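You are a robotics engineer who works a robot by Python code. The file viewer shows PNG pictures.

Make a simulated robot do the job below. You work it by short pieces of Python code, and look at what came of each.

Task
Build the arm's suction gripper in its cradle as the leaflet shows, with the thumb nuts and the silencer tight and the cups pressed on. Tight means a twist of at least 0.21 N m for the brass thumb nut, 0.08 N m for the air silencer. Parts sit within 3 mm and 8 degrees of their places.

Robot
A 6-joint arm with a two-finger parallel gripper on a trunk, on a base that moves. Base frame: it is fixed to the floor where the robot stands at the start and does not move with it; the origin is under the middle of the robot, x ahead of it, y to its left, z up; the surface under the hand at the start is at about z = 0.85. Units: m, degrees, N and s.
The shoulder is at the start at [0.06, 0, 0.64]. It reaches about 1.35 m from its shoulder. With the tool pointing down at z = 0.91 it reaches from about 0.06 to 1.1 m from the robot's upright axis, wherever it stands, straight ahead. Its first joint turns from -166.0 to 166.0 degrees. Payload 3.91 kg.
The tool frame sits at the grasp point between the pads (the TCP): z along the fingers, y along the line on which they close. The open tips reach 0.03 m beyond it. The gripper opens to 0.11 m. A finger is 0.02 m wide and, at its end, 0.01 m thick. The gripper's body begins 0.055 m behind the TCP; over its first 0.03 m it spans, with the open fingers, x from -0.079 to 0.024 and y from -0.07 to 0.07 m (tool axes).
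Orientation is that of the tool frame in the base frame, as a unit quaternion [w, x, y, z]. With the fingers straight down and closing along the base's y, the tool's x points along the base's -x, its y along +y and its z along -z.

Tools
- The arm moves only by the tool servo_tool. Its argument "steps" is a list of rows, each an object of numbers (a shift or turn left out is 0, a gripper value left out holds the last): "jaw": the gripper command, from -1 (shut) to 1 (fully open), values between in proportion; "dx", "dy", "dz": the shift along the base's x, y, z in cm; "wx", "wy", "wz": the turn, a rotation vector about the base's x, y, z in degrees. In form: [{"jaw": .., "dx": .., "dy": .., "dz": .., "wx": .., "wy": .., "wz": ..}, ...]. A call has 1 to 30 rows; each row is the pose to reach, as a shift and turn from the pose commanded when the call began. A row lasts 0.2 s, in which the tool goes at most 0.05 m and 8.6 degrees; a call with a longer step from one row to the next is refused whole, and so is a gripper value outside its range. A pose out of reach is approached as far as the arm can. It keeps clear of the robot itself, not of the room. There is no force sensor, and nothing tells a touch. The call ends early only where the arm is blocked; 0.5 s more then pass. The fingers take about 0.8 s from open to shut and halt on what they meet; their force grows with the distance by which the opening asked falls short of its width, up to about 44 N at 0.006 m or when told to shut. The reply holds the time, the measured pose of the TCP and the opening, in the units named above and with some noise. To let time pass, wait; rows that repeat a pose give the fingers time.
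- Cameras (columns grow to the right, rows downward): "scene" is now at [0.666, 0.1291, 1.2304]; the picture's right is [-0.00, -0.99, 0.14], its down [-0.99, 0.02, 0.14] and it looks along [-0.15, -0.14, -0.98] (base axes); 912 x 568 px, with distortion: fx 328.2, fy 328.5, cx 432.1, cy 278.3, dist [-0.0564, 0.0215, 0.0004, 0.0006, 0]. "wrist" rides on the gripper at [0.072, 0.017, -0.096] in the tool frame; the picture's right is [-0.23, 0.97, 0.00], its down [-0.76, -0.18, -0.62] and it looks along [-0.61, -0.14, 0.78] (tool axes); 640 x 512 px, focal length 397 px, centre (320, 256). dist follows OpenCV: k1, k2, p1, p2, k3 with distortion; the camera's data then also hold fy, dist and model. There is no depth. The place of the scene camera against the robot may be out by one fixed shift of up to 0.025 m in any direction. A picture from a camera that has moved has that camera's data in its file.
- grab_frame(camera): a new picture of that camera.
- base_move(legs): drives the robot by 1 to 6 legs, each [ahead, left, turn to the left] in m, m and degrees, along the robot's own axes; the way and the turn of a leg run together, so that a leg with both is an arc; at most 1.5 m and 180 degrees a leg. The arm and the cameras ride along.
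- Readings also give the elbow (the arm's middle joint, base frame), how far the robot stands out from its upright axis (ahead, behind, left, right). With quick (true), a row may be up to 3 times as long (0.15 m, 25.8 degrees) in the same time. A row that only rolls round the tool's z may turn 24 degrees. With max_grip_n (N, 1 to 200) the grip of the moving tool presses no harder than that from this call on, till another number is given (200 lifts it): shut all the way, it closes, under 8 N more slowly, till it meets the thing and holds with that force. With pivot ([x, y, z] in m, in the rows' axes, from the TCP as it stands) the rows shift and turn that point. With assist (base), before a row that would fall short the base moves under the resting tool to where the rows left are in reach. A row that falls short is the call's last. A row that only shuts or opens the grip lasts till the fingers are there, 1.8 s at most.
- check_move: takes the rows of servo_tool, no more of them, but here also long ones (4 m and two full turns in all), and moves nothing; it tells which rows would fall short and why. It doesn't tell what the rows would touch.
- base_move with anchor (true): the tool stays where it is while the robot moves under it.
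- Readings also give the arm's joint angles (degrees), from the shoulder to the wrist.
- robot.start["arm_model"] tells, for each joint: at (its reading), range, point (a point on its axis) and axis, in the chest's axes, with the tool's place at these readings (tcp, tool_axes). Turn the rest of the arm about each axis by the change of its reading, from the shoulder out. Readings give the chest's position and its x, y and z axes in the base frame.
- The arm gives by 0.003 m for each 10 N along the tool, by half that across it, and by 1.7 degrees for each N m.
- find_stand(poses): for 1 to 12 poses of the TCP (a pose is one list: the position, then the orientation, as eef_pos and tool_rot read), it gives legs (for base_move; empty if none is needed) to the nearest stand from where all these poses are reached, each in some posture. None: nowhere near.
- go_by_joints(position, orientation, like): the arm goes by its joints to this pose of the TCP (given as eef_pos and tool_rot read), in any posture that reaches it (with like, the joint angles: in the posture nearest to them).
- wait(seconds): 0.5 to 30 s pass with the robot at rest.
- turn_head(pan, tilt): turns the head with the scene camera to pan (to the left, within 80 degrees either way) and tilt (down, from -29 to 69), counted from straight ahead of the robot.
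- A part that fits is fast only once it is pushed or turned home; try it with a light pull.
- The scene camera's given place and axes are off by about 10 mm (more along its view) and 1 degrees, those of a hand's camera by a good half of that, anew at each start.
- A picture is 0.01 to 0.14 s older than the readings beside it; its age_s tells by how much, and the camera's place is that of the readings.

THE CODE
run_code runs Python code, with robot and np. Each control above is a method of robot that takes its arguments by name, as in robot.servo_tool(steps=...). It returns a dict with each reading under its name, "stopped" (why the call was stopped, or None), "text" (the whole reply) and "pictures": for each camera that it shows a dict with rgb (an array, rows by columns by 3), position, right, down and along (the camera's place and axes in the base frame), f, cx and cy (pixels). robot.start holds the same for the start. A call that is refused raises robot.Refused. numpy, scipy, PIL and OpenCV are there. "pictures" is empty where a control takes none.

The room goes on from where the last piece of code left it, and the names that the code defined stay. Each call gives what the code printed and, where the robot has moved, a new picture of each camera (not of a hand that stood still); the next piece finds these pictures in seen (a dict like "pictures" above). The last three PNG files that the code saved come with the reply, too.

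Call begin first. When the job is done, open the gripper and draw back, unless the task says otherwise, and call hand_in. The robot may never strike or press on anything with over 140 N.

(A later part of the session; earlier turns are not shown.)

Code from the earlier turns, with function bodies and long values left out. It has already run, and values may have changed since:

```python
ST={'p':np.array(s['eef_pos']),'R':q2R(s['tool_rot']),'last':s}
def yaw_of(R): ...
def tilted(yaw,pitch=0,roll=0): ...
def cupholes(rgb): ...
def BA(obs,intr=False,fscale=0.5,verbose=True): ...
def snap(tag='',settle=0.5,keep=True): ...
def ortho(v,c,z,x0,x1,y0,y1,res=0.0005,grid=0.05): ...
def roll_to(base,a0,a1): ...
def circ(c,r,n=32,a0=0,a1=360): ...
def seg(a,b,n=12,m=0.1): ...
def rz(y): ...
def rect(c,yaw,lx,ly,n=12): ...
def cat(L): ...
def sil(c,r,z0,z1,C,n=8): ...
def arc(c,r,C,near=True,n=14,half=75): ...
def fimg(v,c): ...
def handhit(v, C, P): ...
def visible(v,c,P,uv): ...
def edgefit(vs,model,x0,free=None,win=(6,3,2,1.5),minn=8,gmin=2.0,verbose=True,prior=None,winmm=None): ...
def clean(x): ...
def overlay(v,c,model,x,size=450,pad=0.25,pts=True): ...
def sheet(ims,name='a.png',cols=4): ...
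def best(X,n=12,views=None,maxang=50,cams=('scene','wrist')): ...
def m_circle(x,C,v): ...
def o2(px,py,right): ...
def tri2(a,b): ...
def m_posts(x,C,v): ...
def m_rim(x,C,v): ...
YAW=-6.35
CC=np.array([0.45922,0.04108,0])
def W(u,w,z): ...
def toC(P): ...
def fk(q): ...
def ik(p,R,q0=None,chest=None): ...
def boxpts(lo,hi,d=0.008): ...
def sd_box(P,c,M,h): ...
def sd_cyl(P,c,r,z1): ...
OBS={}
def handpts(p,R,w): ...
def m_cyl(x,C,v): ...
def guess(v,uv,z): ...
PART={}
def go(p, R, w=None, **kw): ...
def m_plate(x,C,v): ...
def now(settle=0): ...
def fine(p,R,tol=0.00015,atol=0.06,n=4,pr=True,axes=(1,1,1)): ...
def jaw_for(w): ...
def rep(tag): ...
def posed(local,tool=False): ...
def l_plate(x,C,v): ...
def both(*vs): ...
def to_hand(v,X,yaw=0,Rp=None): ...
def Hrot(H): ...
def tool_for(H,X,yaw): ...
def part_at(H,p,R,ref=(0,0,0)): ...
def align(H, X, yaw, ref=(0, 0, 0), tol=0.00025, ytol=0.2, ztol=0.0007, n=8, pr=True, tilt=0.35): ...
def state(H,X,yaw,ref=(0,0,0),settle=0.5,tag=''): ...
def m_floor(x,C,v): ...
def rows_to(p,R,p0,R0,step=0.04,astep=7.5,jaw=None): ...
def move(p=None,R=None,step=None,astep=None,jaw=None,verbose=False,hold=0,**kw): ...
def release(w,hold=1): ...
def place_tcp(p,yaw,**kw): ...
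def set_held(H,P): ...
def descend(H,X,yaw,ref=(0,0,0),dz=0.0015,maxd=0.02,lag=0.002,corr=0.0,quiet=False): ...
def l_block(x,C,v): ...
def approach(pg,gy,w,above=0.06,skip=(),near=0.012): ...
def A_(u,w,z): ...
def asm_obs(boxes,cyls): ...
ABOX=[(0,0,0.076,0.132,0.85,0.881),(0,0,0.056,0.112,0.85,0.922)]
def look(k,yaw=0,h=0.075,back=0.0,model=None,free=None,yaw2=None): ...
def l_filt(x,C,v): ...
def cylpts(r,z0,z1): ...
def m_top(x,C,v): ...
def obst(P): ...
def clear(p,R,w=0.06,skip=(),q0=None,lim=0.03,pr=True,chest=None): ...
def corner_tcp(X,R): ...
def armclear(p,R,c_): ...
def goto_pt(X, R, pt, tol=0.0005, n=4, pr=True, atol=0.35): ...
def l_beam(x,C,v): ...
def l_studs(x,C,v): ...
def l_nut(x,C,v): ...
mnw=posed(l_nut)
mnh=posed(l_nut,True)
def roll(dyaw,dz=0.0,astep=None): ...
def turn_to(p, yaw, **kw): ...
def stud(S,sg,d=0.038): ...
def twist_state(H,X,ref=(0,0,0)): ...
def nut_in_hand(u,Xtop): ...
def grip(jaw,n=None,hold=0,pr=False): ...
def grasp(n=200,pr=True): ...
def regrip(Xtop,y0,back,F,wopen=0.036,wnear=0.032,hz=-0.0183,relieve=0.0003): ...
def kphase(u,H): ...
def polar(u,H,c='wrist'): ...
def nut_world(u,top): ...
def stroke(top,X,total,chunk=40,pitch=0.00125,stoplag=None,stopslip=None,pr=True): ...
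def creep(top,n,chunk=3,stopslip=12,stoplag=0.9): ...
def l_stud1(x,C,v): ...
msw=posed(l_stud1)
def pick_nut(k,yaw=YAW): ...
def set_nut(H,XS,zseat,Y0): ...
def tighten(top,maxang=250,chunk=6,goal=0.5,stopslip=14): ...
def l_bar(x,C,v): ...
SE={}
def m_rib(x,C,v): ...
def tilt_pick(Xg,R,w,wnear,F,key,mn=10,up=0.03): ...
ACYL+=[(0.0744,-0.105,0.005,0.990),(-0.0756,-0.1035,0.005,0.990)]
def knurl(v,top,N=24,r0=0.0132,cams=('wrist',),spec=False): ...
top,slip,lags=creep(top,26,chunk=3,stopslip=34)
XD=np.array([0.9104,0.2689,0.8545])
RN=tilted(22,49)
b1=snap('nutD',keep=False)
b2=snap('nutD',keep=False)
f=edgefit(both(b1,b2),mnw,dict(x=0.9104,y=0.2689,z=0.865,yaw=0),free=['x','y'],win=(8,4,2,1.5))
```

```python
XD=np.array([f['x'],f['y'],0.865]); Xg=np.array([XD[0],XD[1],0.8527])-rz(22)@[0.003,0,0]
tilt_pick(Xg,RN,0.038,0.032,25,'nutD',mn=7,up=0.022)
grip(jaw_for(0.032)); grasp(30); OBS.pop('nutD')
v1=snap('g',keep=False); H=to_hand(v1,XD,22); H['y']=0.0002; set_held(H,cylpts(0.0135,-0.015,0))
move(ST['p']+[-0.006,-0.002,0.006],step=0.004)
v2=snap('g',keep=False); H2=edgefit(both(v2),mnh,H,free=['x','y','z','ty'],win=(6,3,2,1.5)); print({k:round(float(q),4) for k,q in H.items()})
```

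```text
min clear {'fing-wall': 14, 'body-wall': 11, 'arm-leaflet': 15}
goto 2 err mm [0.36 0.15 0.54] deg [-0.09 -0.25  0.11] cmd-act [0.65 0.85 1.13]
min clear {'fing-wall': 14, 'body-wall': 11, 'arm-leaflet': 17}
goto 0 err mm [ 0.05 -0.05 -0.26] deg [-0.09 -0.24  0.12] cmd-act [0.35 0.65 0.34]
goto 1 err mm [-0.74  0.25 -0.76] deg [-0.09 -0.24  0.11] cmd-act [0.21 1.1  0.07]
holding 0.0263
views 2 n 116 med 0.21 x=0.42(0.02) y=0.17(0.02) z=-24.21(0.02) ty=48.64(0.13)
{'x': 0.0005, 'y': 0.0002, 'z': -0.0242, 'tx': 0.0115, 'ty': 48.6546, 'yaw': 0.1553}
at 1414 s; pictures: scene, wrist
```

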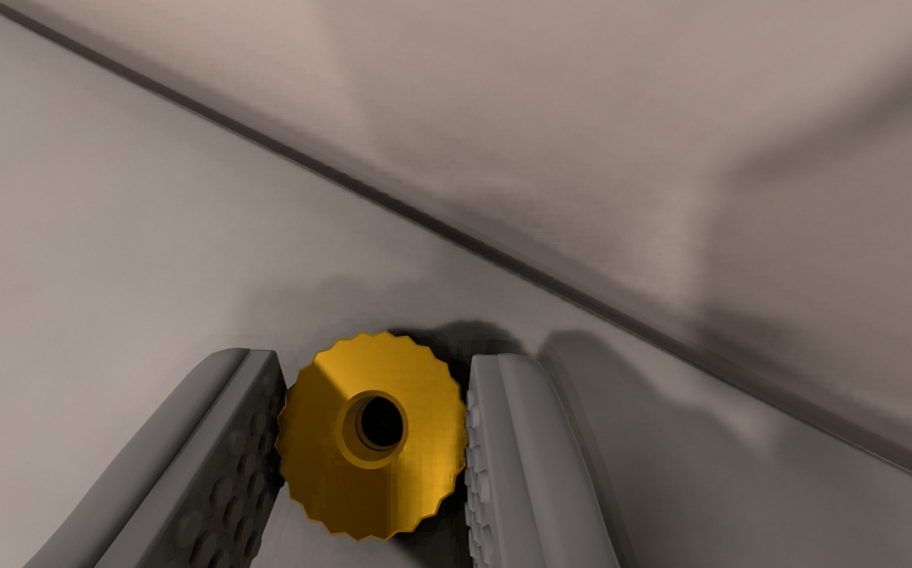

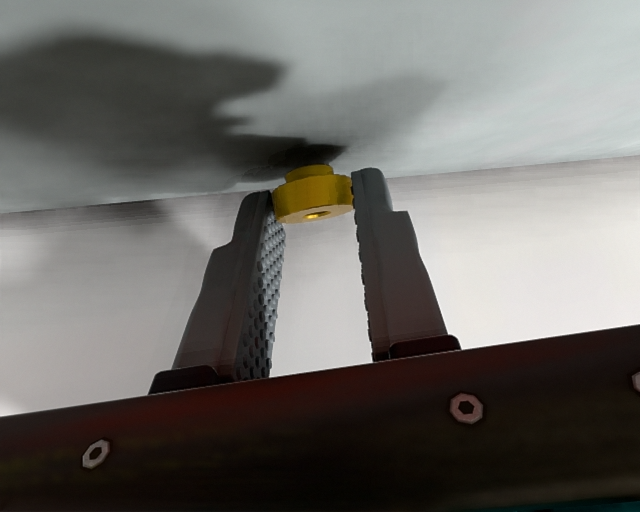

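```python
sk=('part-table','fing-table')
def carry(H,X,yaw,**kw):
    p,R=tool_for(H,X,yaw); kw.setdefault('skip',sk); kw.setdefault('step',0.013); kw.setdefault('astep',4); kw.setdefault('mn',8); go(p,R,**kw)
carry(H,[0.885,0.245,0.885],26)
carry(H,[0.85,0.20,0.90],60)
carry(H,[0.83,0.12,0.88],78)
PN=np.array([0.785,-0.11,0.8651])
carry(H,PN+[0,0,0.008],80)
v2=snap('g',keep=False); H2=edgefit(both(v2),mnh,H,free=['x','y','z','ty'],win=(6,3,2,1.5))
align(H,PN+[0,0,0.004],80,tol=0.002,ytol=2,n=2,tilt=0.4)
e,l=descend(H,PN,80,dz=0.001,maxd=0.008,lag=0.0008)
release(0.04); move(ST['p']+[0,0,0.04],step=0.012)
v=snap(keep=False); X=nut_world(v,PN); print(X)
PART['nutD']=dict(x=X[0],y=X[1],z=X[2],r=0.0135,h=0.009,ri=0.005); OBS['nutD']=(lambda c:(lambda P:sd_cyl(P,c,0.014,0.8655)))(X.copy())
RS=tilted(74,44)
go([0.80,0.15,0.95],RS,mn=10); b1=snap('slD',keep=False)
go([0.80,0.29,0.925],RS,mn=10,step=0.02); b2=snap('slD',keep=False)
def l_sl(x,C,v): return cat([circ([0,0,0],0.009,28),circ([0,0,0],x.get('ri',0.006),20),sil([0,0],0.009,-0.029,-0.001,C,8),arc([0,0,-0.03],0.009,C,True,10,60)])
mlw=posed(l_sl); mlh=posed(l_sl,True)
f=edgefit(both(b1,b2),mlw,dict(x=0.8117,y=0.3554,z=0.8798,yaw=0,ri=0.006),free=['x','y','z','ri'],win=(8,4,2,1.5))
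sheet([overlay(u,c_,mlw,f,350,0.3) for u,c_ in both(b1,b2)])
```

```text
views 2 n 119 med 0.3 x=0.26(0.03) y=-0.05(0.04) z=-24.12(0.05) ty=48.67(0.21)
align 1 err mm [ 0.58 -0.23 -0.29] deg [-0.06  0.12  0.17] cmd-act [1.15 0.19 0.39]
start part-goal [-0.58  0.23  4.29] deg [ 0.06 -0.12 -0.17] cmd-act [1.15 0.19 0.39] w 0.0263
(-0.6 0.4 3.7|0.4) (-0.7 0.6 2.2|-0.1) (0.3 0.5 1.7|0.4) (0.2 0.8 0.7|0.4) (-0.1 0.1 -0.0|0.7) (-0.1 0.1 -0.0|1.6)
tilt [ 0.21 -0.16 -0.2 ] w 0.0263
[ 0.785  -0.1103  0.8651]
views 4 n 178 med 0.39 x=811.63(0.06) y=354.90(0.10) z=880.27(0.11) ri=5.81(0.07)
at 1442 s; pictures: scene, wrist, a.png
```

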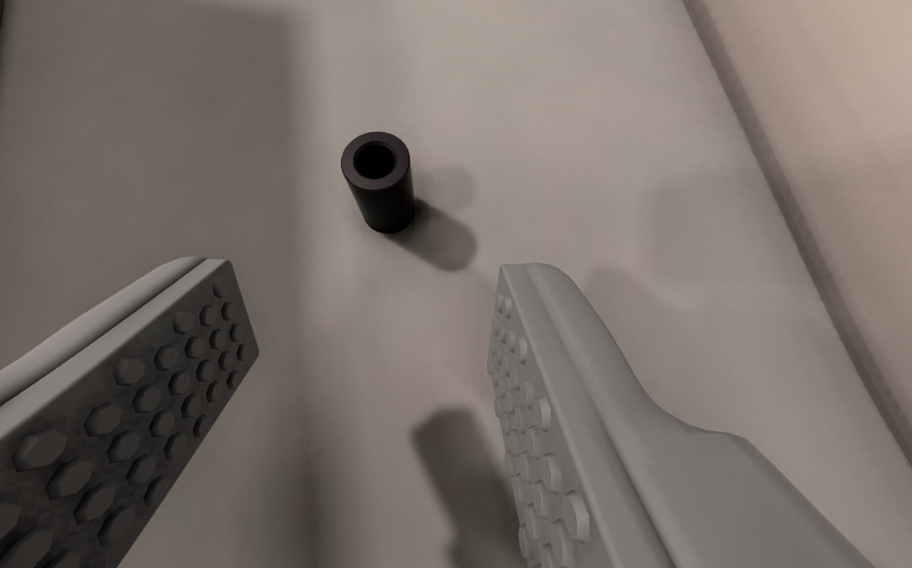

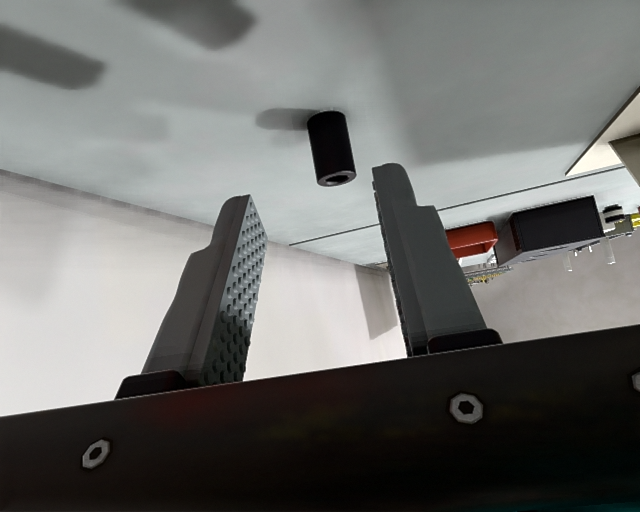

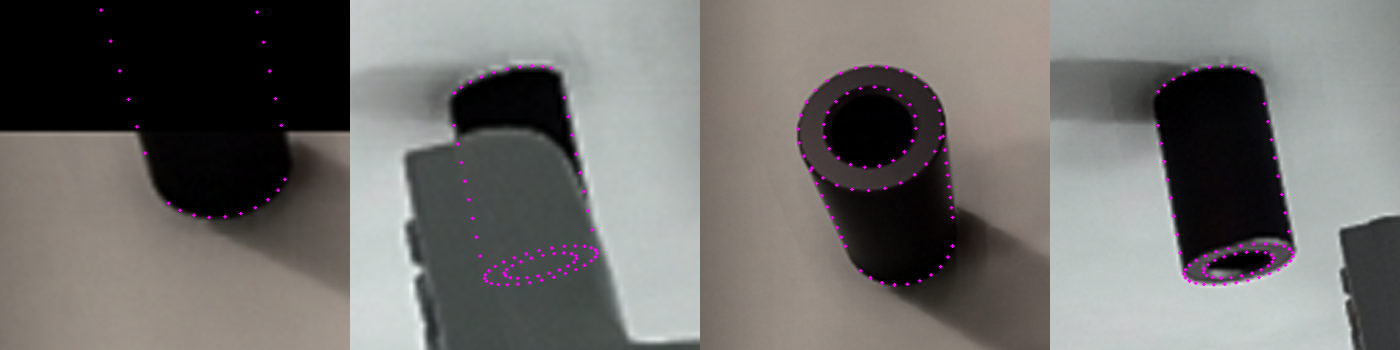

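```python
XD=np.array([f['x'],f['y'],0.8801]); Xg=np.array([XD[0],XD[1],0.858])+rz(74)@[0.001,0,0]
PS=np.array([0.775,-0.02,0.8801]); clear(PS+[0,0,0.012],tilted(84),0.034,lim=0.05)
tilt_pick(Xg,RS,0.034,0.024,25,'slD',mn=9,up=0.035)
grip(jaw_for(0.024)); grasp(25); OBS.pop('slD')
v1=snap('g',keep=False); H=to_hand(v1,XD,74); H['y']=0.0002; H['ri']=0.0058; set_held(H,cylpts(0.009,-0.03,0))
move(ST['p']+[0,0,0.005],step=0.004)
v2=snap('g',keep=False); H2=edgefit(both(v2),mlh,H,free=['x','y','z','ty'],win=(6,3,2,1.5)); print({k:round(float(q),4) for k,q in H.items()})
carry(H,[0.815,0.28,0.887],88)
carry(H,[0.81,0.08,0.887],100)
carry(H,PS+[0,0,0.007],100)
v2=snap('g',keep=False); H2=edgefit(both(v2),mlh,H,free=['x','y','z','ty'],win=(6,3,2,1.5))
align(H,PS+[0,0,0.004],100,tol=0.002,ytol=2,n=2,tilt=0.4)
e,l=descend(H,PS,100,dz=0.001,maxd=0.008,lag=0.0008)
release(0.034); move(ST['p']+[0,0,0.05],step=0.012)
v=snap(keep=False); f=edgefit(both(v),mlw,dict(x=PS[0],y=PS[1],z=0.8801,yaw=0,ri=0.0058),free=['x','y'],win=(8,4,2,1.5))
PART['slD']=dict(x=f['x'],y=f['y'],z=0.8801,r=0.009,h=0.028,ri=0.005); OBS['slD']=(lambda c:(lambda P:sd_cyl(P,c,0.009,0.8805)))(np.array([f['x'],f['y']]))
```

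```text
clear {'fing-table': 12, 'fing-yel': 28} q [-15.  29.   0.  70.   0.  81. -69.] 
min clear {'arm-leaflet': 14}
goto 2 err mm [-0.04  0.23 -0.05] deg [ 0.21  0.04 -0.04] cmd-act [0.94 0.6  0.25]
min clear {'arm-leaflet': 19}
goto 1 err mm [0.26 0.13 0.05] deg [ 0.21  0.04 -0.04] cmd-act [ 1.   -0.18  0.31]
goto 1 err mm [-0.84 -0.17 -0.14] deg [ 0.21  0.04 -0.04] cmd-act [ 0.06  0.25 -0.03]
holding 0.0176
views 2 n 120 med 0.45 x=4.98(0.06) y=0.13(0.04) z=-13.54(0.06) ty=43.02(0.43)
{'x': 0.0047, 'y': 0.0002, 'z': -0.0131, 'tx': -0.0834, 'ty': 43.8579, 'yaw': -0.0445, 'ri': 0.0058}
min clear {'arm-table': 18}
min clear {'arm-table': 20, 'arm-wall': 12}
min clear {'arm-wall': 18}
views 2 n 132 med 0.34 x=4.94(0.03) y=0.10(0.04) z=-13.35(0.04) ty=42.21(0.03)
align 1 err mm [-0.03 -0.11 -0.08] deg [-0.07  0.1  -0.21] cmd-act [0.81 0.14 0.36]
start part-goal [0.03 0.11 3.99] deg [ 0.07 -0.1   0.22] cmd-act [0.81 0.14 0.46] w 0.0176
(0.2 -0.4 3.0|-0.0) (0.2 0.0 1.9|-0.1) (0.1 0.3 1.3|0.3) (0.3 -0.2 0.3|0.3) (0.3 -0.2 0.1|1.1)
tilt [ 0.08 -0.1   0.22] w 0.0176
views 2 n 148 med 0.38 x=775.16(0.05) y=-19.59(0.05)
at 1475 s; pictures: scene, wrist
```

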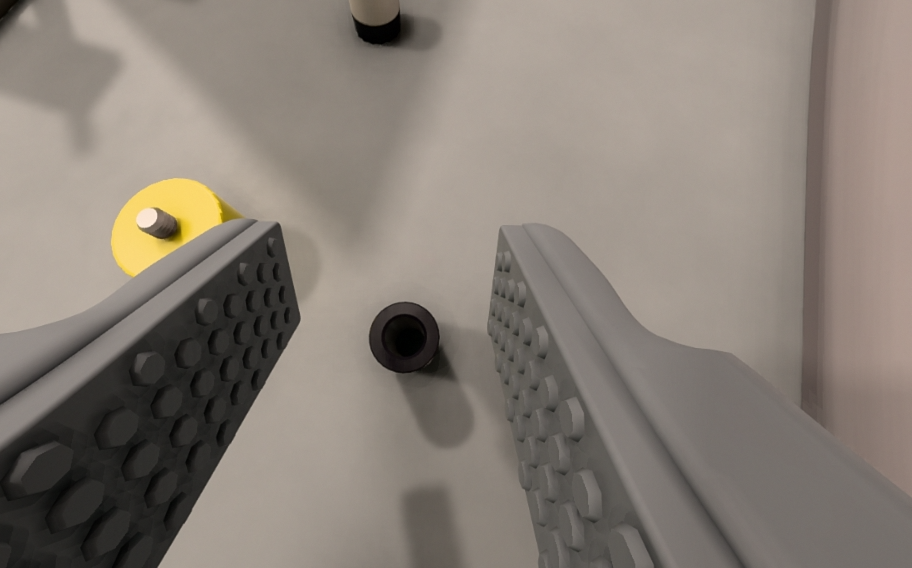

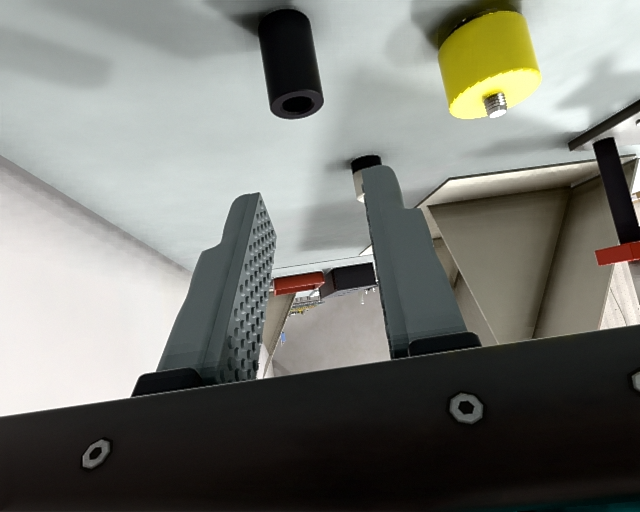

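```python
go([0.7,-0.08,1.05],tilted(60,10),mn=10)
go(W(-0.02,0.05,1.05),tilted(YAW)); a1=snap('pl',keep=False)
go(W(-0.02,0.085,1.035),tilted(-50)); a2=snap('pl',keep=False)
X=SE[1]; f=edgefit(both(a1,a2),msw,dict(x=X[0],y=X[1],z=X[2],yaw=0,h=0.007),free=['x','y','z'],win=(10,5,2,1.5)); print(X); SE[1]=np.array([f['x'],f['y'],f['z']])
XS=SE[1]
for yw in range(180,-126,-15): print(yw,clear([XS[0],XS[1],0.983],tilted(yw),0.036,skip=('fing-asm','body-asm'),pr=False,lim=0.04),end=' ')
```

```text
views 4 n 123 med 0.2 x=472.06(0.02) y=143.66(0.03) z=958.07(0.06)
[0.4719 0.1441 0.9579]
180 {'body-leaflet': 36} 165 {'fing-leaflet': 39} 150 {'body-leaflet': 37} 135 {'fing-leaflet': 39, 'body-leaflet': 38} 120 {'fing-leaflet': 39, 'body-leaflet': 38} 105 {'fing-posts': 40, 'body-leaflet': 39} 90 {'body-leaflet': 31} 75 {'body-leaflet': 13} 60 {'body-leaflet': 3} 45 {'body-leaflet': 2} 30 {'body-leaflet': 5} 15 {'body-leaflet': 3} 0 {'body-leaflet': 18} -15 {'fing-leaflet': 39, 'body-leaflet': 39} -30 {'body-leaflet': 35} -45 {'fing-leaflet': 39, 'body-leaflet': 38} -60 {'fing-leaflet': 39, 'body-leaflet': 38} -75 {'fing-posts': 40, 'body-leaflet': 37} -90 {} -105 {'body-leaflet': 35} -120 {'body-leaflet': 28}
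at 1484 s; pictures: scene, wrist
```

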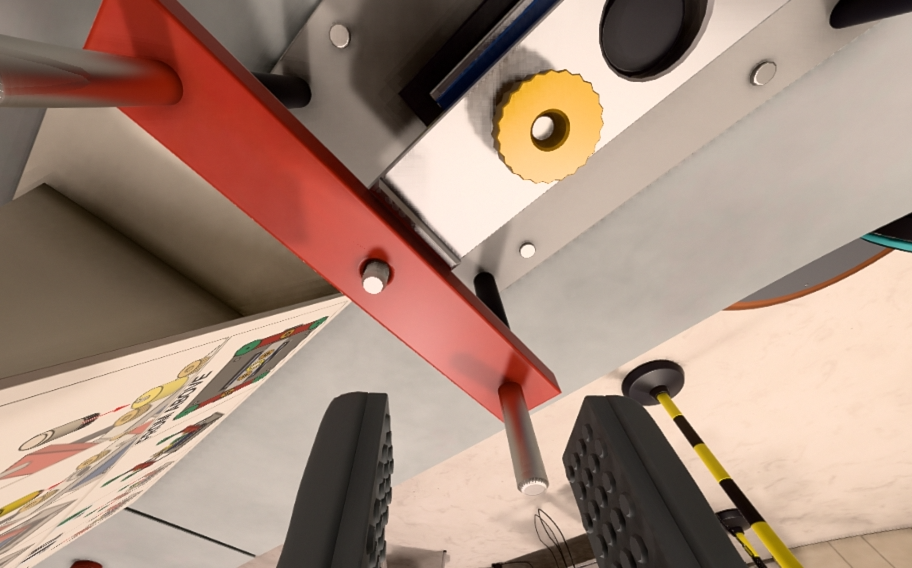

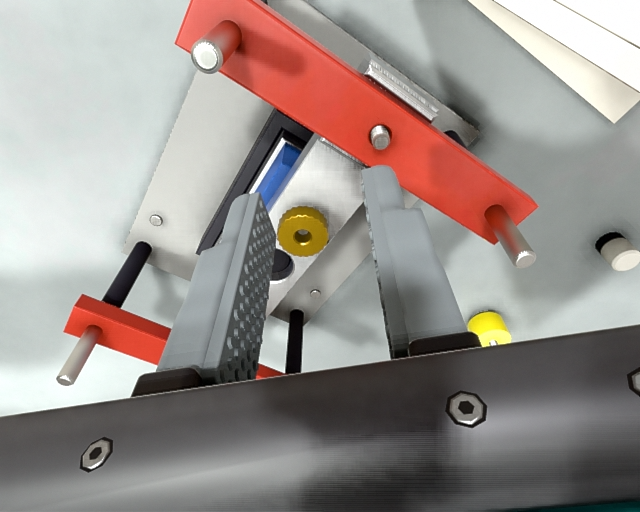

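```python
go(W(0,0,1.06),tilted(-50)); go([0.70,-0.11,1.02],tilted(-96)); go([0.78,-0.11,0.96],tilted(-96))
H=pick_nut('nutD',-96)
go([0.68,-0.10,0.90],ST['R'],skip=sk,step=0.014)
go([0.65,-0.08,0.91],tilted(-50),skip=sk,step=0.014)
go([0.63,-0.02,1.02],tilted(-40),step=0.014)
go(W(0.02,0.02,1.02),tilted(-30),step=0.014)
Y0=-6
go([XS[0],XS[1],1.01],tilted(Y0-10),step=0.014)
v=snap(keep=False); H=clean(edgefit(both(v),mnh,H,free=['x','y','z'],win=(6,3,2,1.5)))
XN=np.array([XS[0],XS[1],0.9499+0.015])
top=set_nut(H,XS,0.9499,Y0)
```

```text
nutD [ 0.7851 -0.1102  0.8652]
align 2 err mm [0.28 0.02 0.3 ] deg [ 0.04  0.19 -0.23] cmd-act [0.71 0.52 0.86]
align 2 err mm [ 0.01  0.76 -0.16] deg [0.08 0.14 0.27] cmd-act [0.63 1.3  0.61]
holding 0.0269
views 2 n 112 med 0.52 x=0.63(0.09) y=0.36(0.07) z=-18.02(0.06)
views 2 n 119 med 0.48 x=0.68(0.09) y=0.22(0.06) z=-18.08(0.06)
min clear {'fing-asm': 13, 'part-asm': 11}
align 7 err mm [-0.14  0.28 -0.25] deg [0.07 0.04 0.17] cmd-act [-0.15  0.61  0.36]
start part-goal [ 0.14 -0.28 10.52] deg [-0.07 -0.04 -0.17] cmd-act [-0.15  0.61  0.26] w 0.0269
(0.0 -0.1 9.2|-0.3) (-0.1 0.0 8.5|0.0) (-0.3 0.1 7.2|-0.3) (-0.4 0.2 6.5|-0.0) (-0.4 0.2 5.1|-0.4) (-0.4 0.2 5.1|0.6) (-0.3 0.2 5.1|1.5)
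tilt [-0.06  0.01 -0.19] w 0.0268
at 1533 s; pictures: scene, wrist
```

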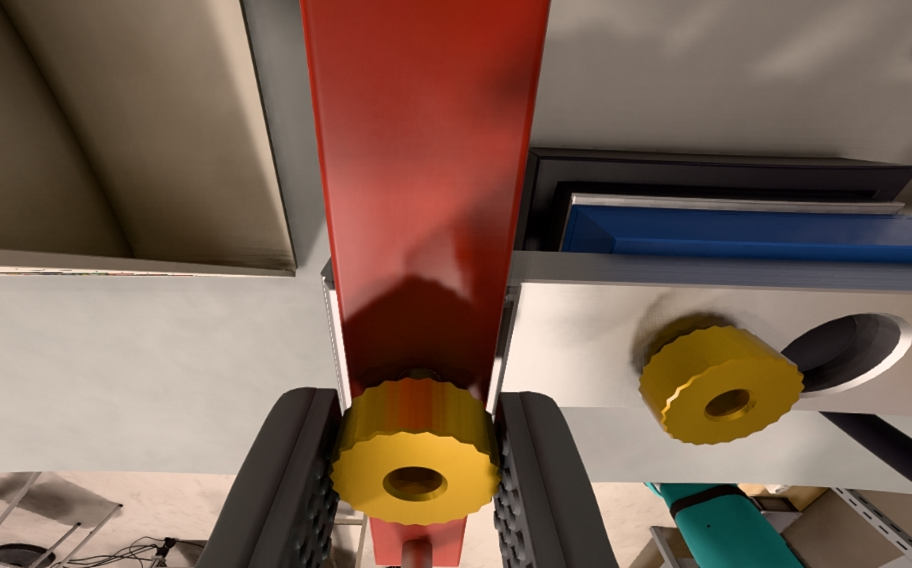

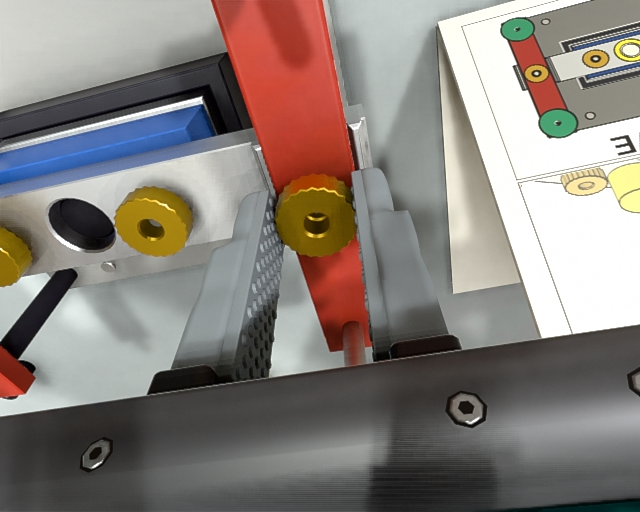

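```python
top,slip,lags,done=stroke(top,XN,104,52)
for k in range(3):
    u=regrip(top,Y0,104,25,relieve=0.0015)
    move(ST['p']-[0,0,0.0013])
    top,slip,lags,done=stroke(top,XN,104,104)
print(ST['last']['joint angles'])
```

```text
-57:(z4.85 dz-1.3 lag-0.04 s-0.5) -109:(z4.67 dz-1.2 lag0.07 s4.0) xy [-0.4  0. ] inhand -0.2 0.4 -18.0 w 0.0266
-110:(z4.29 dz-0.2 lag-0.31 s-0.7) xy [-0.8 -0. ] inhand 0.4 0.1 -18.3 w 0.0274
-109:(z3.89 dz-0.2 lag-0.02 s-0.6) xy [-0.8 -0. ] inhand -0.2 0.2 -18.4 w 0.0262
-110:(z3.54 dz-0.1 lag-0.35 s-0.2) xy [-0.7 -0.1] inhand 0.3 0.1 -18.4 w 0.0269
[-36.1, 6.9, 0.0, 90.9, 0.1, 81.8, 146.1]
at 1574 s; pictures: scene, wrist
```

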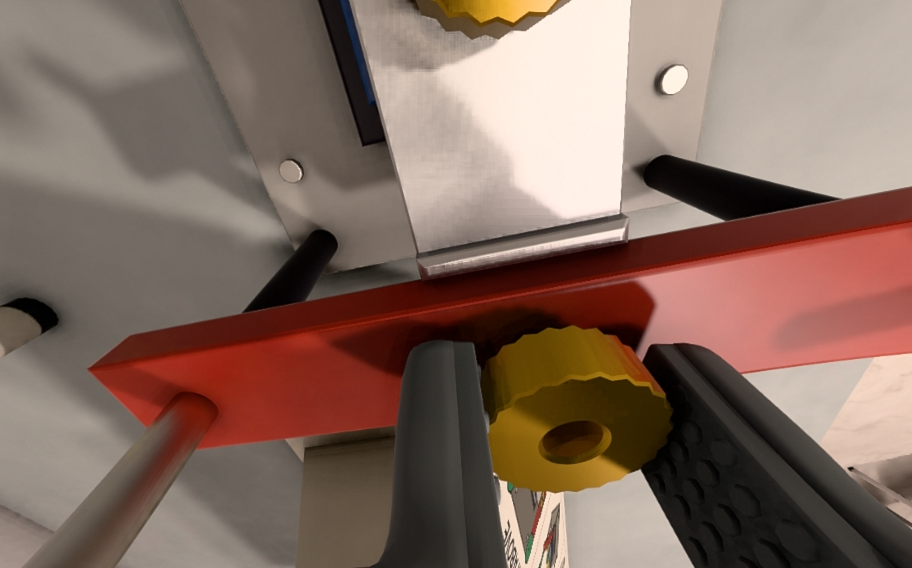

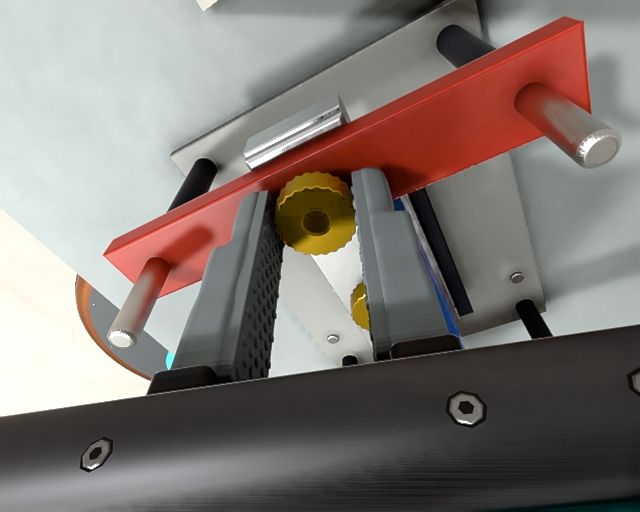

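```python
k=0
while top[2]-XN[2]>0.0005 and k<11:
    u=regrip(top,Y0,104,25,relieve=0.001 if k==0 else 0.0003); k+=1
    top,slip,lags,done=stroke(top,XN,104,104,pr=False); print('%.2f'%((top-XN)[2]*1000),end=' ')
print()
for k in range(3):
    y=yaw_of(ST['R']); u=regrip(top,Y0,Y0-y,200)
    top,lags,why=tighten(top,maxang=102,chunk=6 if k==0 else 4,stopslip=14)
    if why!='range': break
```

```text
3.35 2.79 2.50 2.16 1.77 1.50 1.16 0.72 0.40 
-12:-0.16/s-1 -18:-0.32/s-1 -24:-0.29/s-0 -29:0.05/s-1 -36:-0.14/s-1 -42:-0.23/s-1 -47:0.05/s-0 -54:-0.12/s-0 -60:-0.19/s-1 -66:-0.31/s0 -71:0.01/s-1 -78:-0.03/s-0 -84:-0.05/s-1 -90:-0.17/s-1 -96:-0.10/s-1 -102:-0.02/s-1 -107:0.02/s-1 z 0.02 range
-9:0.21/s0 -13:0.08/s-0 -17:0.06/s0 -21:0.19/s-1 -25:0.09/s0 -29:0.27/s0 -33:0.18/s4 -38:-0.21/s8 -42:-0.11/s12 -45:0.12/s12 -49:0.39/s12 -53:0.38/s13 -57:0.23/s14 -61:0.37/s13 -65:0.13/s13 -69:0.26/s14 -73:0.39/s14 -77:0.12/s15 -81:0.49/s14 -85:0.20/s15 -89:0.50/s15 -93:0.28/s15 -97:0.22/s17 -101:0.43/s16 -105:0.41/s16 z -0.05 range
-9:0.31/s3 -13:0.55/s6 -17:0.50/s8 -21:0.38/s10 -25:0.27/s13 -29:0.39/s16 -33:0.00/s20 -37:0.13/s24 -41:0.21/s28 z -0.02 slip
at 1754 s; pictures: scene, wrist
```

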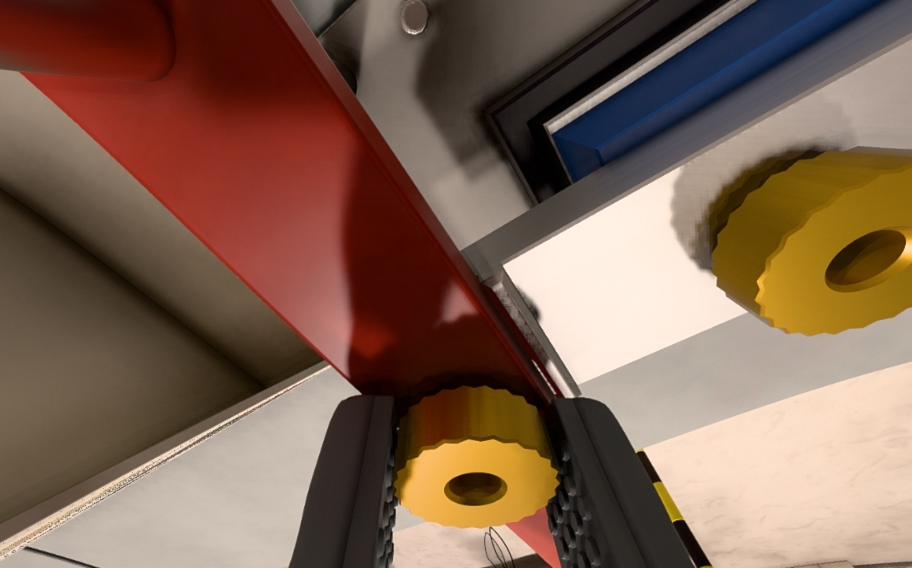

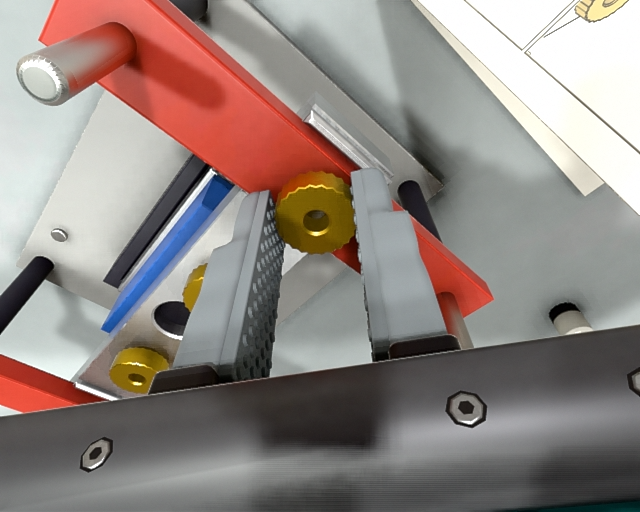

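```python
release(0.036); move(ST['p']+[0,0,0.055],step=0.015)
ACYL.append((0,0.104,0.014,0.9655)); asm_obs(ABOX,ACYL)
go(W(0,0.0,1.04),tilted(-96)); a1=snap('pl',keep=False)
go(W(0,0.0,1.04),tilted(-20)); a2=snap('pl',keep=False)
def m_hole(x,C,v): return circ([x['x'],x['y'],x['z']],x['r'],36)
hole=edgefit(both(a1,a2),m_hole,dict(x=CC[0],y=CC[1],z=0.9378,r=0.0143),win=(5,3,2,1.5))
nn=[nut_world(a1,W(0,sg*0.038,0.953)) for sg in (1,-1)]; print('between nuts',(nn[0]+nn[1])/2*1000)
go([0.66,-0.05,1.06],tilted(40,10))
go([0.70,-0.06,0.93],tilted(84,35),mn=8,jaw=jaw_for(0.055)); b1=snap('yel',keep=False)
go([0.70,-0.02,0.98],tilted(84,10),mn=8)
go([0.6975,-0.002,0.945],tilted(84),mn=8); b2=snap('yel',keep=False)
def l_yel(x,C,v):
    g=lambda k:x.get(k,YL[k])
    return cat([circ([0,0,0],g('r'),32),sil([0,0],0.017,-g('h')+0.001,-0.001,C,8),arc([0,0,-g('h')],0.017,C,True,12,60),circ([0,0,g('hs')],g('rs'),12)])
YL=dict(r=0.0168,h=0.023,hs=0.008,rs=0.003)
myw=posed(l_yel); myh=posed(l_yel,True)
fy=edgefit(both(b1,b2),myw,dict(x=0.6974,y=-0.0022,z=0.8784,yaw=0,**YL),free=['x','y','z']+list(YL),win=(8,4,2,1.5))
sheet([overlay(u,c_,myw,fy,450,0.3) for u,c_ in both(b1,b2)])
```

```text
views 4 n 140 med 0.47 x=458.77(0.08) y=40.57(0.10) z=937.34(0.25) r=13.80(0.06)
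between nuts [459.2685  40.9638 953.123 ]
views 4 n 295 med 0.29 x=697.76(0.02) y=-2.33(0.02) z=878.39(0.07) r=16.90(0.03) h=22.86(0.15) hs=7.52(0.09) rs=2.90(0.03)
at 1771 s; pictures: scene, wrist, a.png
```

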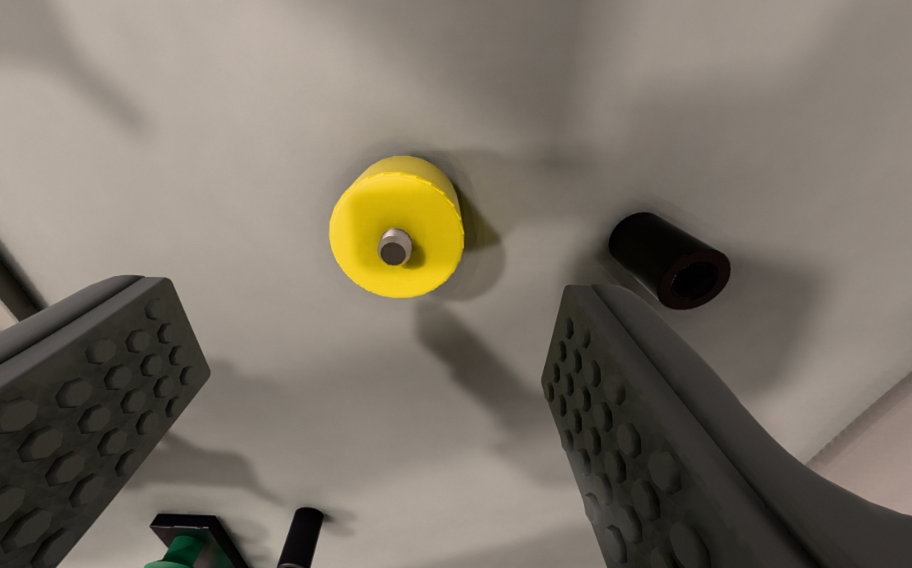

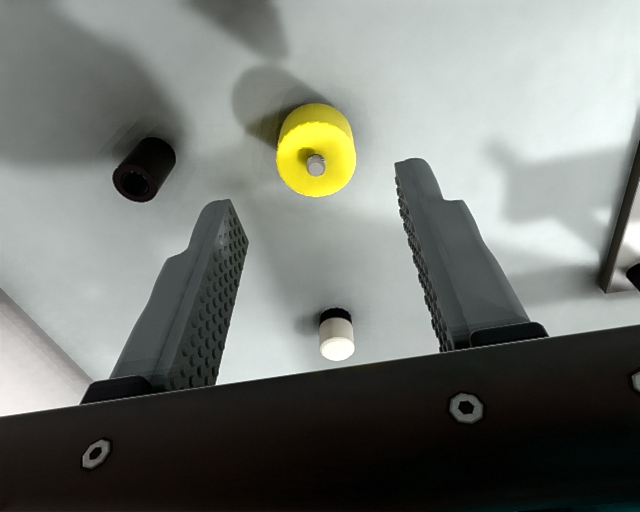

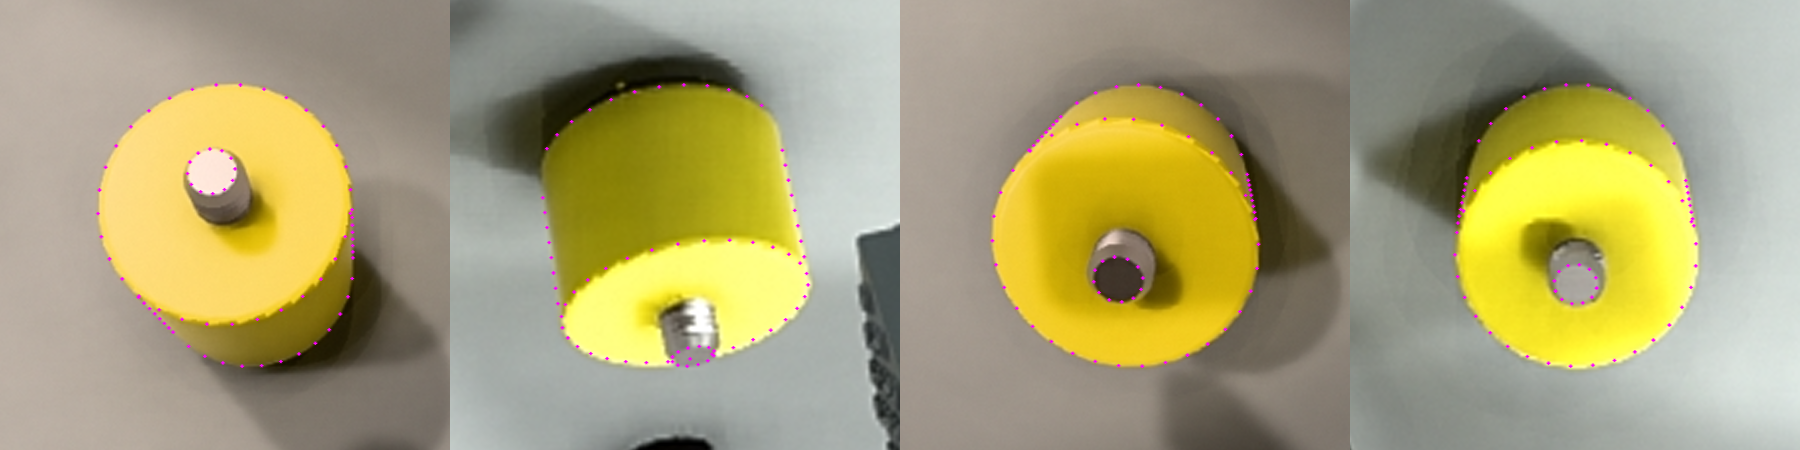

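```python
YL={k:fy[k] for k in YL}
def m_hole(x,C,v): return cat([circ([x['x'],x['y'],0.9379],0.0143,36),circ([x['x'],x['y'],0.9369],0.0133,36)])
hole=edgefit(both(a1,a2),m_hole,dict(x=0.4592,y=0.0408),win=(2,1.5,1.5))
for u in (a1,a2):
    en=[nut_world(u,W(0,sg*0.104,0.965)) for sg in (1,-1)]; print(en,(en[0]+en[1])/2*1000)
sheet([overlay(u,c_,m_hole,hole,400,0.15) for u,c_ in both(a1,a2)])
pg=[fy['x'],fy['y'],0.8784-0.017+0.0298]
approach(pg,84,0.05,above=0.045,skip=('yel',))
grip(jaw_for(0.04)); grasp(200); OBS.pop('yel')
v1=snap('g',keep=False); h0=to_hand(v1,[fy['x'],fy['y'],fy['z']],84); h0['y']=0.0002; print({k:round(float(q),4) for k,q in h0.items()})
move(ST['p']+[0,0,0.012],step=0.006); v2=snap('g',keep=False)
H=clean(edgefit(both(v2),myh,h0,free=['x','y','z'],win=(5,3,2,1.5))); set_held(H,cylpts(0.017,-0.0285,0))
```

```text
views 4 n 284 med 0.16 x=459.47(0.02) y=40.48(0.02)
[array([0.4721, 0.1387, 0.9672]), array([ 0.4464, -0.0653,  0.9624])] [459.2373  36.6808 964.8303]
[array([0.472 , 0.1436, 0.9647]), array([ 0.4468, -0.0627,  0.965 ])] [459.4085  40.4947 964.8336]
align 1 err mm [-0.18  0.29 -0.68] deg [-0.19  0.03 -0.  ] cmd-act [0.18 0.24 0.61]
align 2 err mm [0.02 0.49 0.02] deg [-0.19  0.04 -0.01] cmd-act [-0.3   0.47  0.83]
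holding 0.0323
{'x': 0.0005, 'y': 0.0002, 'z': -0.0133, 'tx': -0.0436, 'ty': 0.0954, 'yaw': -0.0054}
views 2 n 127 med 0.47 x=0.44(0.04) y=-0.00(0.05) z=-13.22(0.06)
at 1782 s; pictures: scene, wrist, a.png
```

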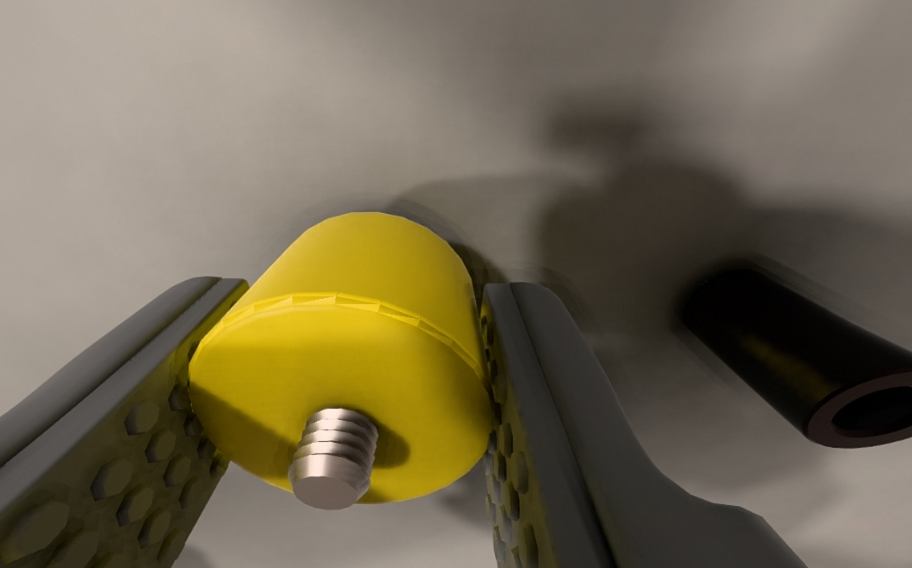

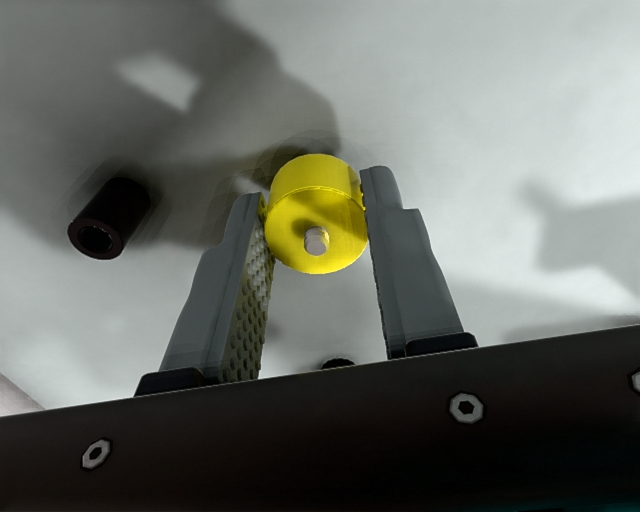

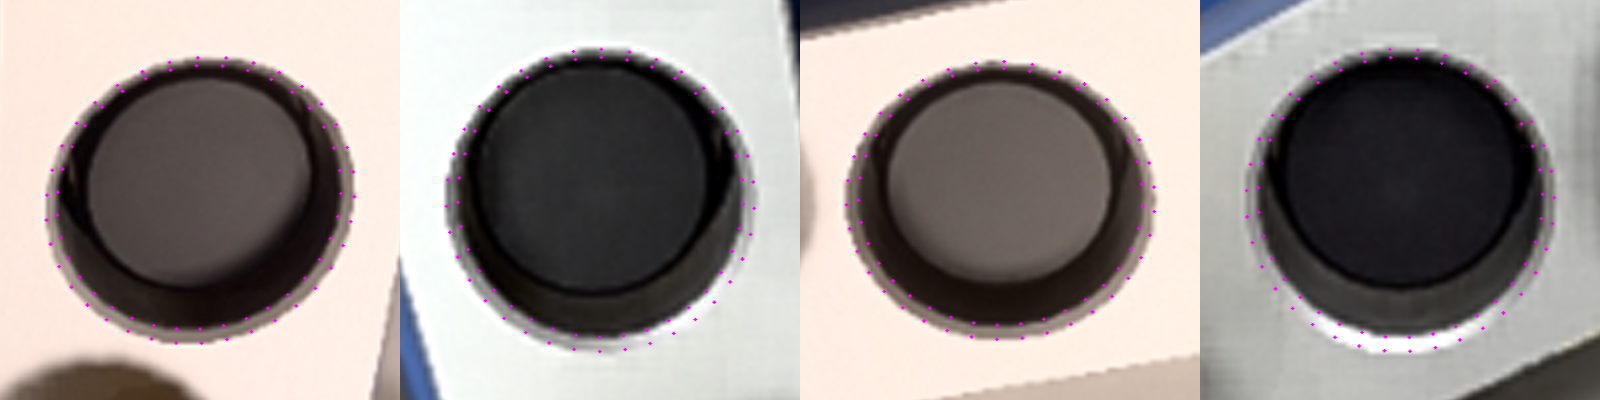

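```python
H['y']=0.0001
XY=np.array([0.45945,0.04048,0.9608])
carry(H,W(0.19,0,0.90),84); carry(H,W(0.17,0,0.99),84,skip=()); carry(H,XY+[0,0,0.025],84,skip=(),mn=4)
move(ST['p']-[0,0,0.014],step=0.005)
align(H,XY+[0,0,0.0075],84,ref=(0,0,-0.028),ytol=3)
e,l=descend(H,XY,84,ref=(0,0,-0.028),dz=0.001,maxd=0.016,lag=0.007)
v=snap(keep=False); H2=edgefit(both(v),myh,H,free=['x','y','z'],win=(8,4,2,1.5)); print((part_at(H2,v['p'],v['R'])[0]-XY)*1000)
```

```text
min clear {'part-asm': 7}
align 5 err mm [-0.15  0.2  -0.47] deg [ 0.18 -0.06  0.04] cmd-act [-0.03  0.47  0.3 ]
start part-goal [ 0.14 -0.2   7.97] deg [-0.18  0.06 -0.04] cmd-act [-0.03  0.47  0.29] w 0.0323
(0.0 -0.2 6.4|-0.6) (-0.1 -0.1 5.9|-0.1) (-0.3 -0.1 4.8|-0.2) (-0.5 0.0 4.3|0.3) (-0.3 -0.0 2.7|-0.3) (-0.3 -0.0 2.2|0.2) (-0.3 -0.0 0.7|-0.3) (-0.3 0.0 0.5|0.6) (-0.4 -0.0 0.6|1.6) (0.0 -0.2 0.7|2.7) (0.0 -0.2 0.7|3.7) (0.0 -0.2 0.6|4.7) (0.1 -0.2 0.6|5.7) (0.1 -0.2 0.6|6.7) (0.1 -0.3 0.6|7.6)
tilt [ 0.01 -0.07 -0.02] w 0.0323
views 2 n 127 med 0.45 x=0.37(0.04) y=0.09(0.03) z=-13.25(0.04)
[ 0.0357 -0.3225  0.5883]
at 1811 s; pictures: scene, wrist
```

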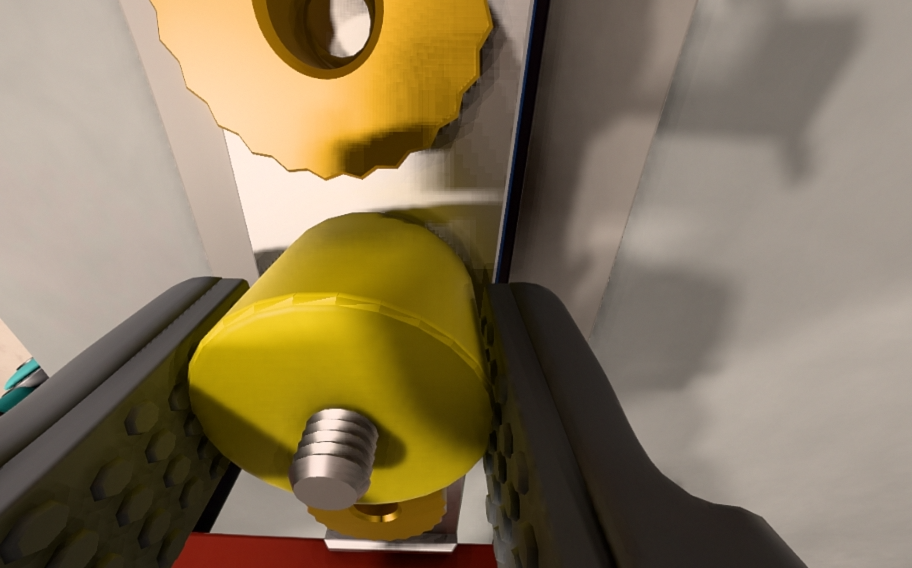

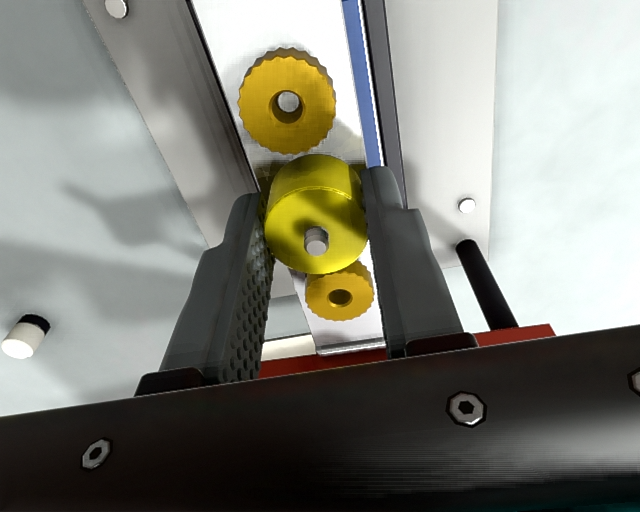

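```python
move(ST['p']+[0,0,0.006]); out=[]
for i in range(7):
    move(ST['p']+[0,0,0.0008]); a,Ra=now(0.5); Q,_=part_at(H,a,Ra); out.append('%.2f|%.1f'%((Q-XY)[2]*1000,(ST['p']-a)[2]*1000))
    if (Q-XY)[2]>0.002 or (ST['p']-a)[2]>0.0028: break
print(out)
v=snap(keep=False); print((nut_world(v,W(0,0.038,0.953)))*1000)
```

```text
['0.67|-0.6', '0.68|0.2', '0.69|1.0', '0.59|1.9', '0.60|2.7', '0.60|3.5']
[463.6858  78.3639 952.9821]
at 1817 s; pictures: scene, wrist
```

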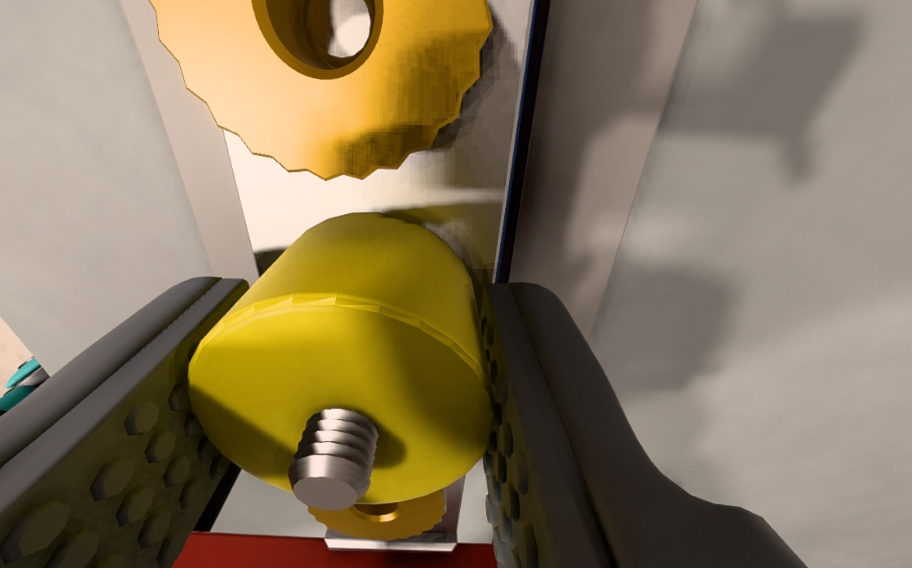

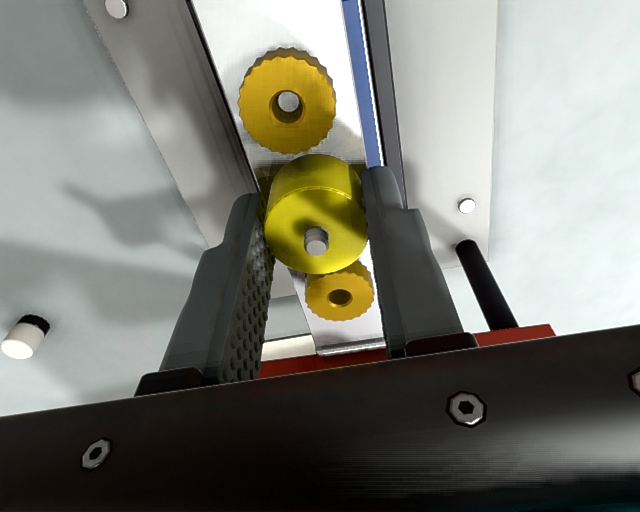

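```python
move(ST['p']-[0,0,0.003]); release(0.05); move(ST['p']+[0,0,0.06],step=0.015)
ACYL+=[(0,0,0.017,0.9615),(0,0,0.004,0.969)]; asm_obs(ABOX,ACYL)
a1=snap('pl',keep=False)
go(W(0,0.0,1.04),tilted(0)); a2=snap('pl',keep=False)
fy=edgefit(both(a1,a2),myw,dict(x=XY[0],y=XY[1],z=0.9614,yaw=0,tx=0,ty=0),free=['x','y','z','tx','ty'],win=(6,4,2,1.5))
f=edgefit(both(a1,a2),msw,dict(x=fy['x'],y=fy['y'],z=fy['z']+0.0075,yaw=0,h=0.007),free=['x','y','z'],win=(4,2,1.5)); XS=np.array([f['x'],f['y'],f['z']])
for yw in (-96,-50,0,84): print(yw,end=' '); clear([0.7285,0.1221,0.889],tilted(yw),0.036,skip=('sil',),lim=0.04)
go([0.66,0.0,1.06],tilted(40,10),jaw=jaw_for(0.04))
go([0.74,0.07,0.93],tilted(70,35),mn=8); b1=snap('sil',keep=False)
go([0.73,0.10,0.96],tilted(40,10),mn=8)
go([0.7285,0.1221,0.94],tilted(-6),mn=8); b2=snap('sil',keep=False)
def l_sil(x,C,v):
    g=lambda k:x.get(k,SL[k])
    return cat([circ([0,0,0],g('rt'),24),arc([0,0,-0.002],g('r'),C,False,12,70),sil([0,0],g('r'),-g('h')+0.001,-0.003,C,8),arc([0,0,-g('h')],g('r'),C,True,12,60)])
SL=dict(r=0.011,rt=0.0092,h=0.018)
mzw=posed(l_sil); mzh=posed(l_sil,True)
fs=edgefit(both(b1,b2),mzw,dict(x=0.7285,y=0.1221,z=0.877,yaw=0,**SL),free=['x','y','z']+list(SL),win=(8,4,2,1.5))
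def bright(u,c,g=0.6):
    uu=dict(u); uu[c]=dict(rgb=(255*(u[c]['rgb']/255.)**g).astype(np.uint8)); return uu,c
sheet([overlay(*bright(u,c_),mzw,fs,450,0.4) for u,c_ in both(b1,b2)])
```

```text
views 4 n 292 med 0.35 x=459.49(0.04) y=40.46(0.04) z=961.66(0.08) tx=0.08(0.23) ty=-0.20(0.20)
views 4 n 122 med 0.19 x=459.51(0.02) y=40.45(0.02) z=969.02(0.06)
-96 clear {'fing-table': 9} q [-25.  30.   0.  69.   0.  81. 121.] 
-50 clear {'fing-table': 9} q [-25.  30.   0.  69.   0.  81.  75.] 
0 clear {'fing-table': 9} q [-25.  30.   0.  69.   0.  81.  25.] 
84 clear {'fing-table': 9} q [-25.  30.   0.  69.   0.  81. -59.] 
views 4 n 240 med 0.27 x=728.50(0.03) y=122.01(0.03) z=877.72(0.06) r=10.99(0.03) rt=9.49(0.03) h=18.55(0.11)
at 1832 s; pictures: scene, wrist, a.png
```

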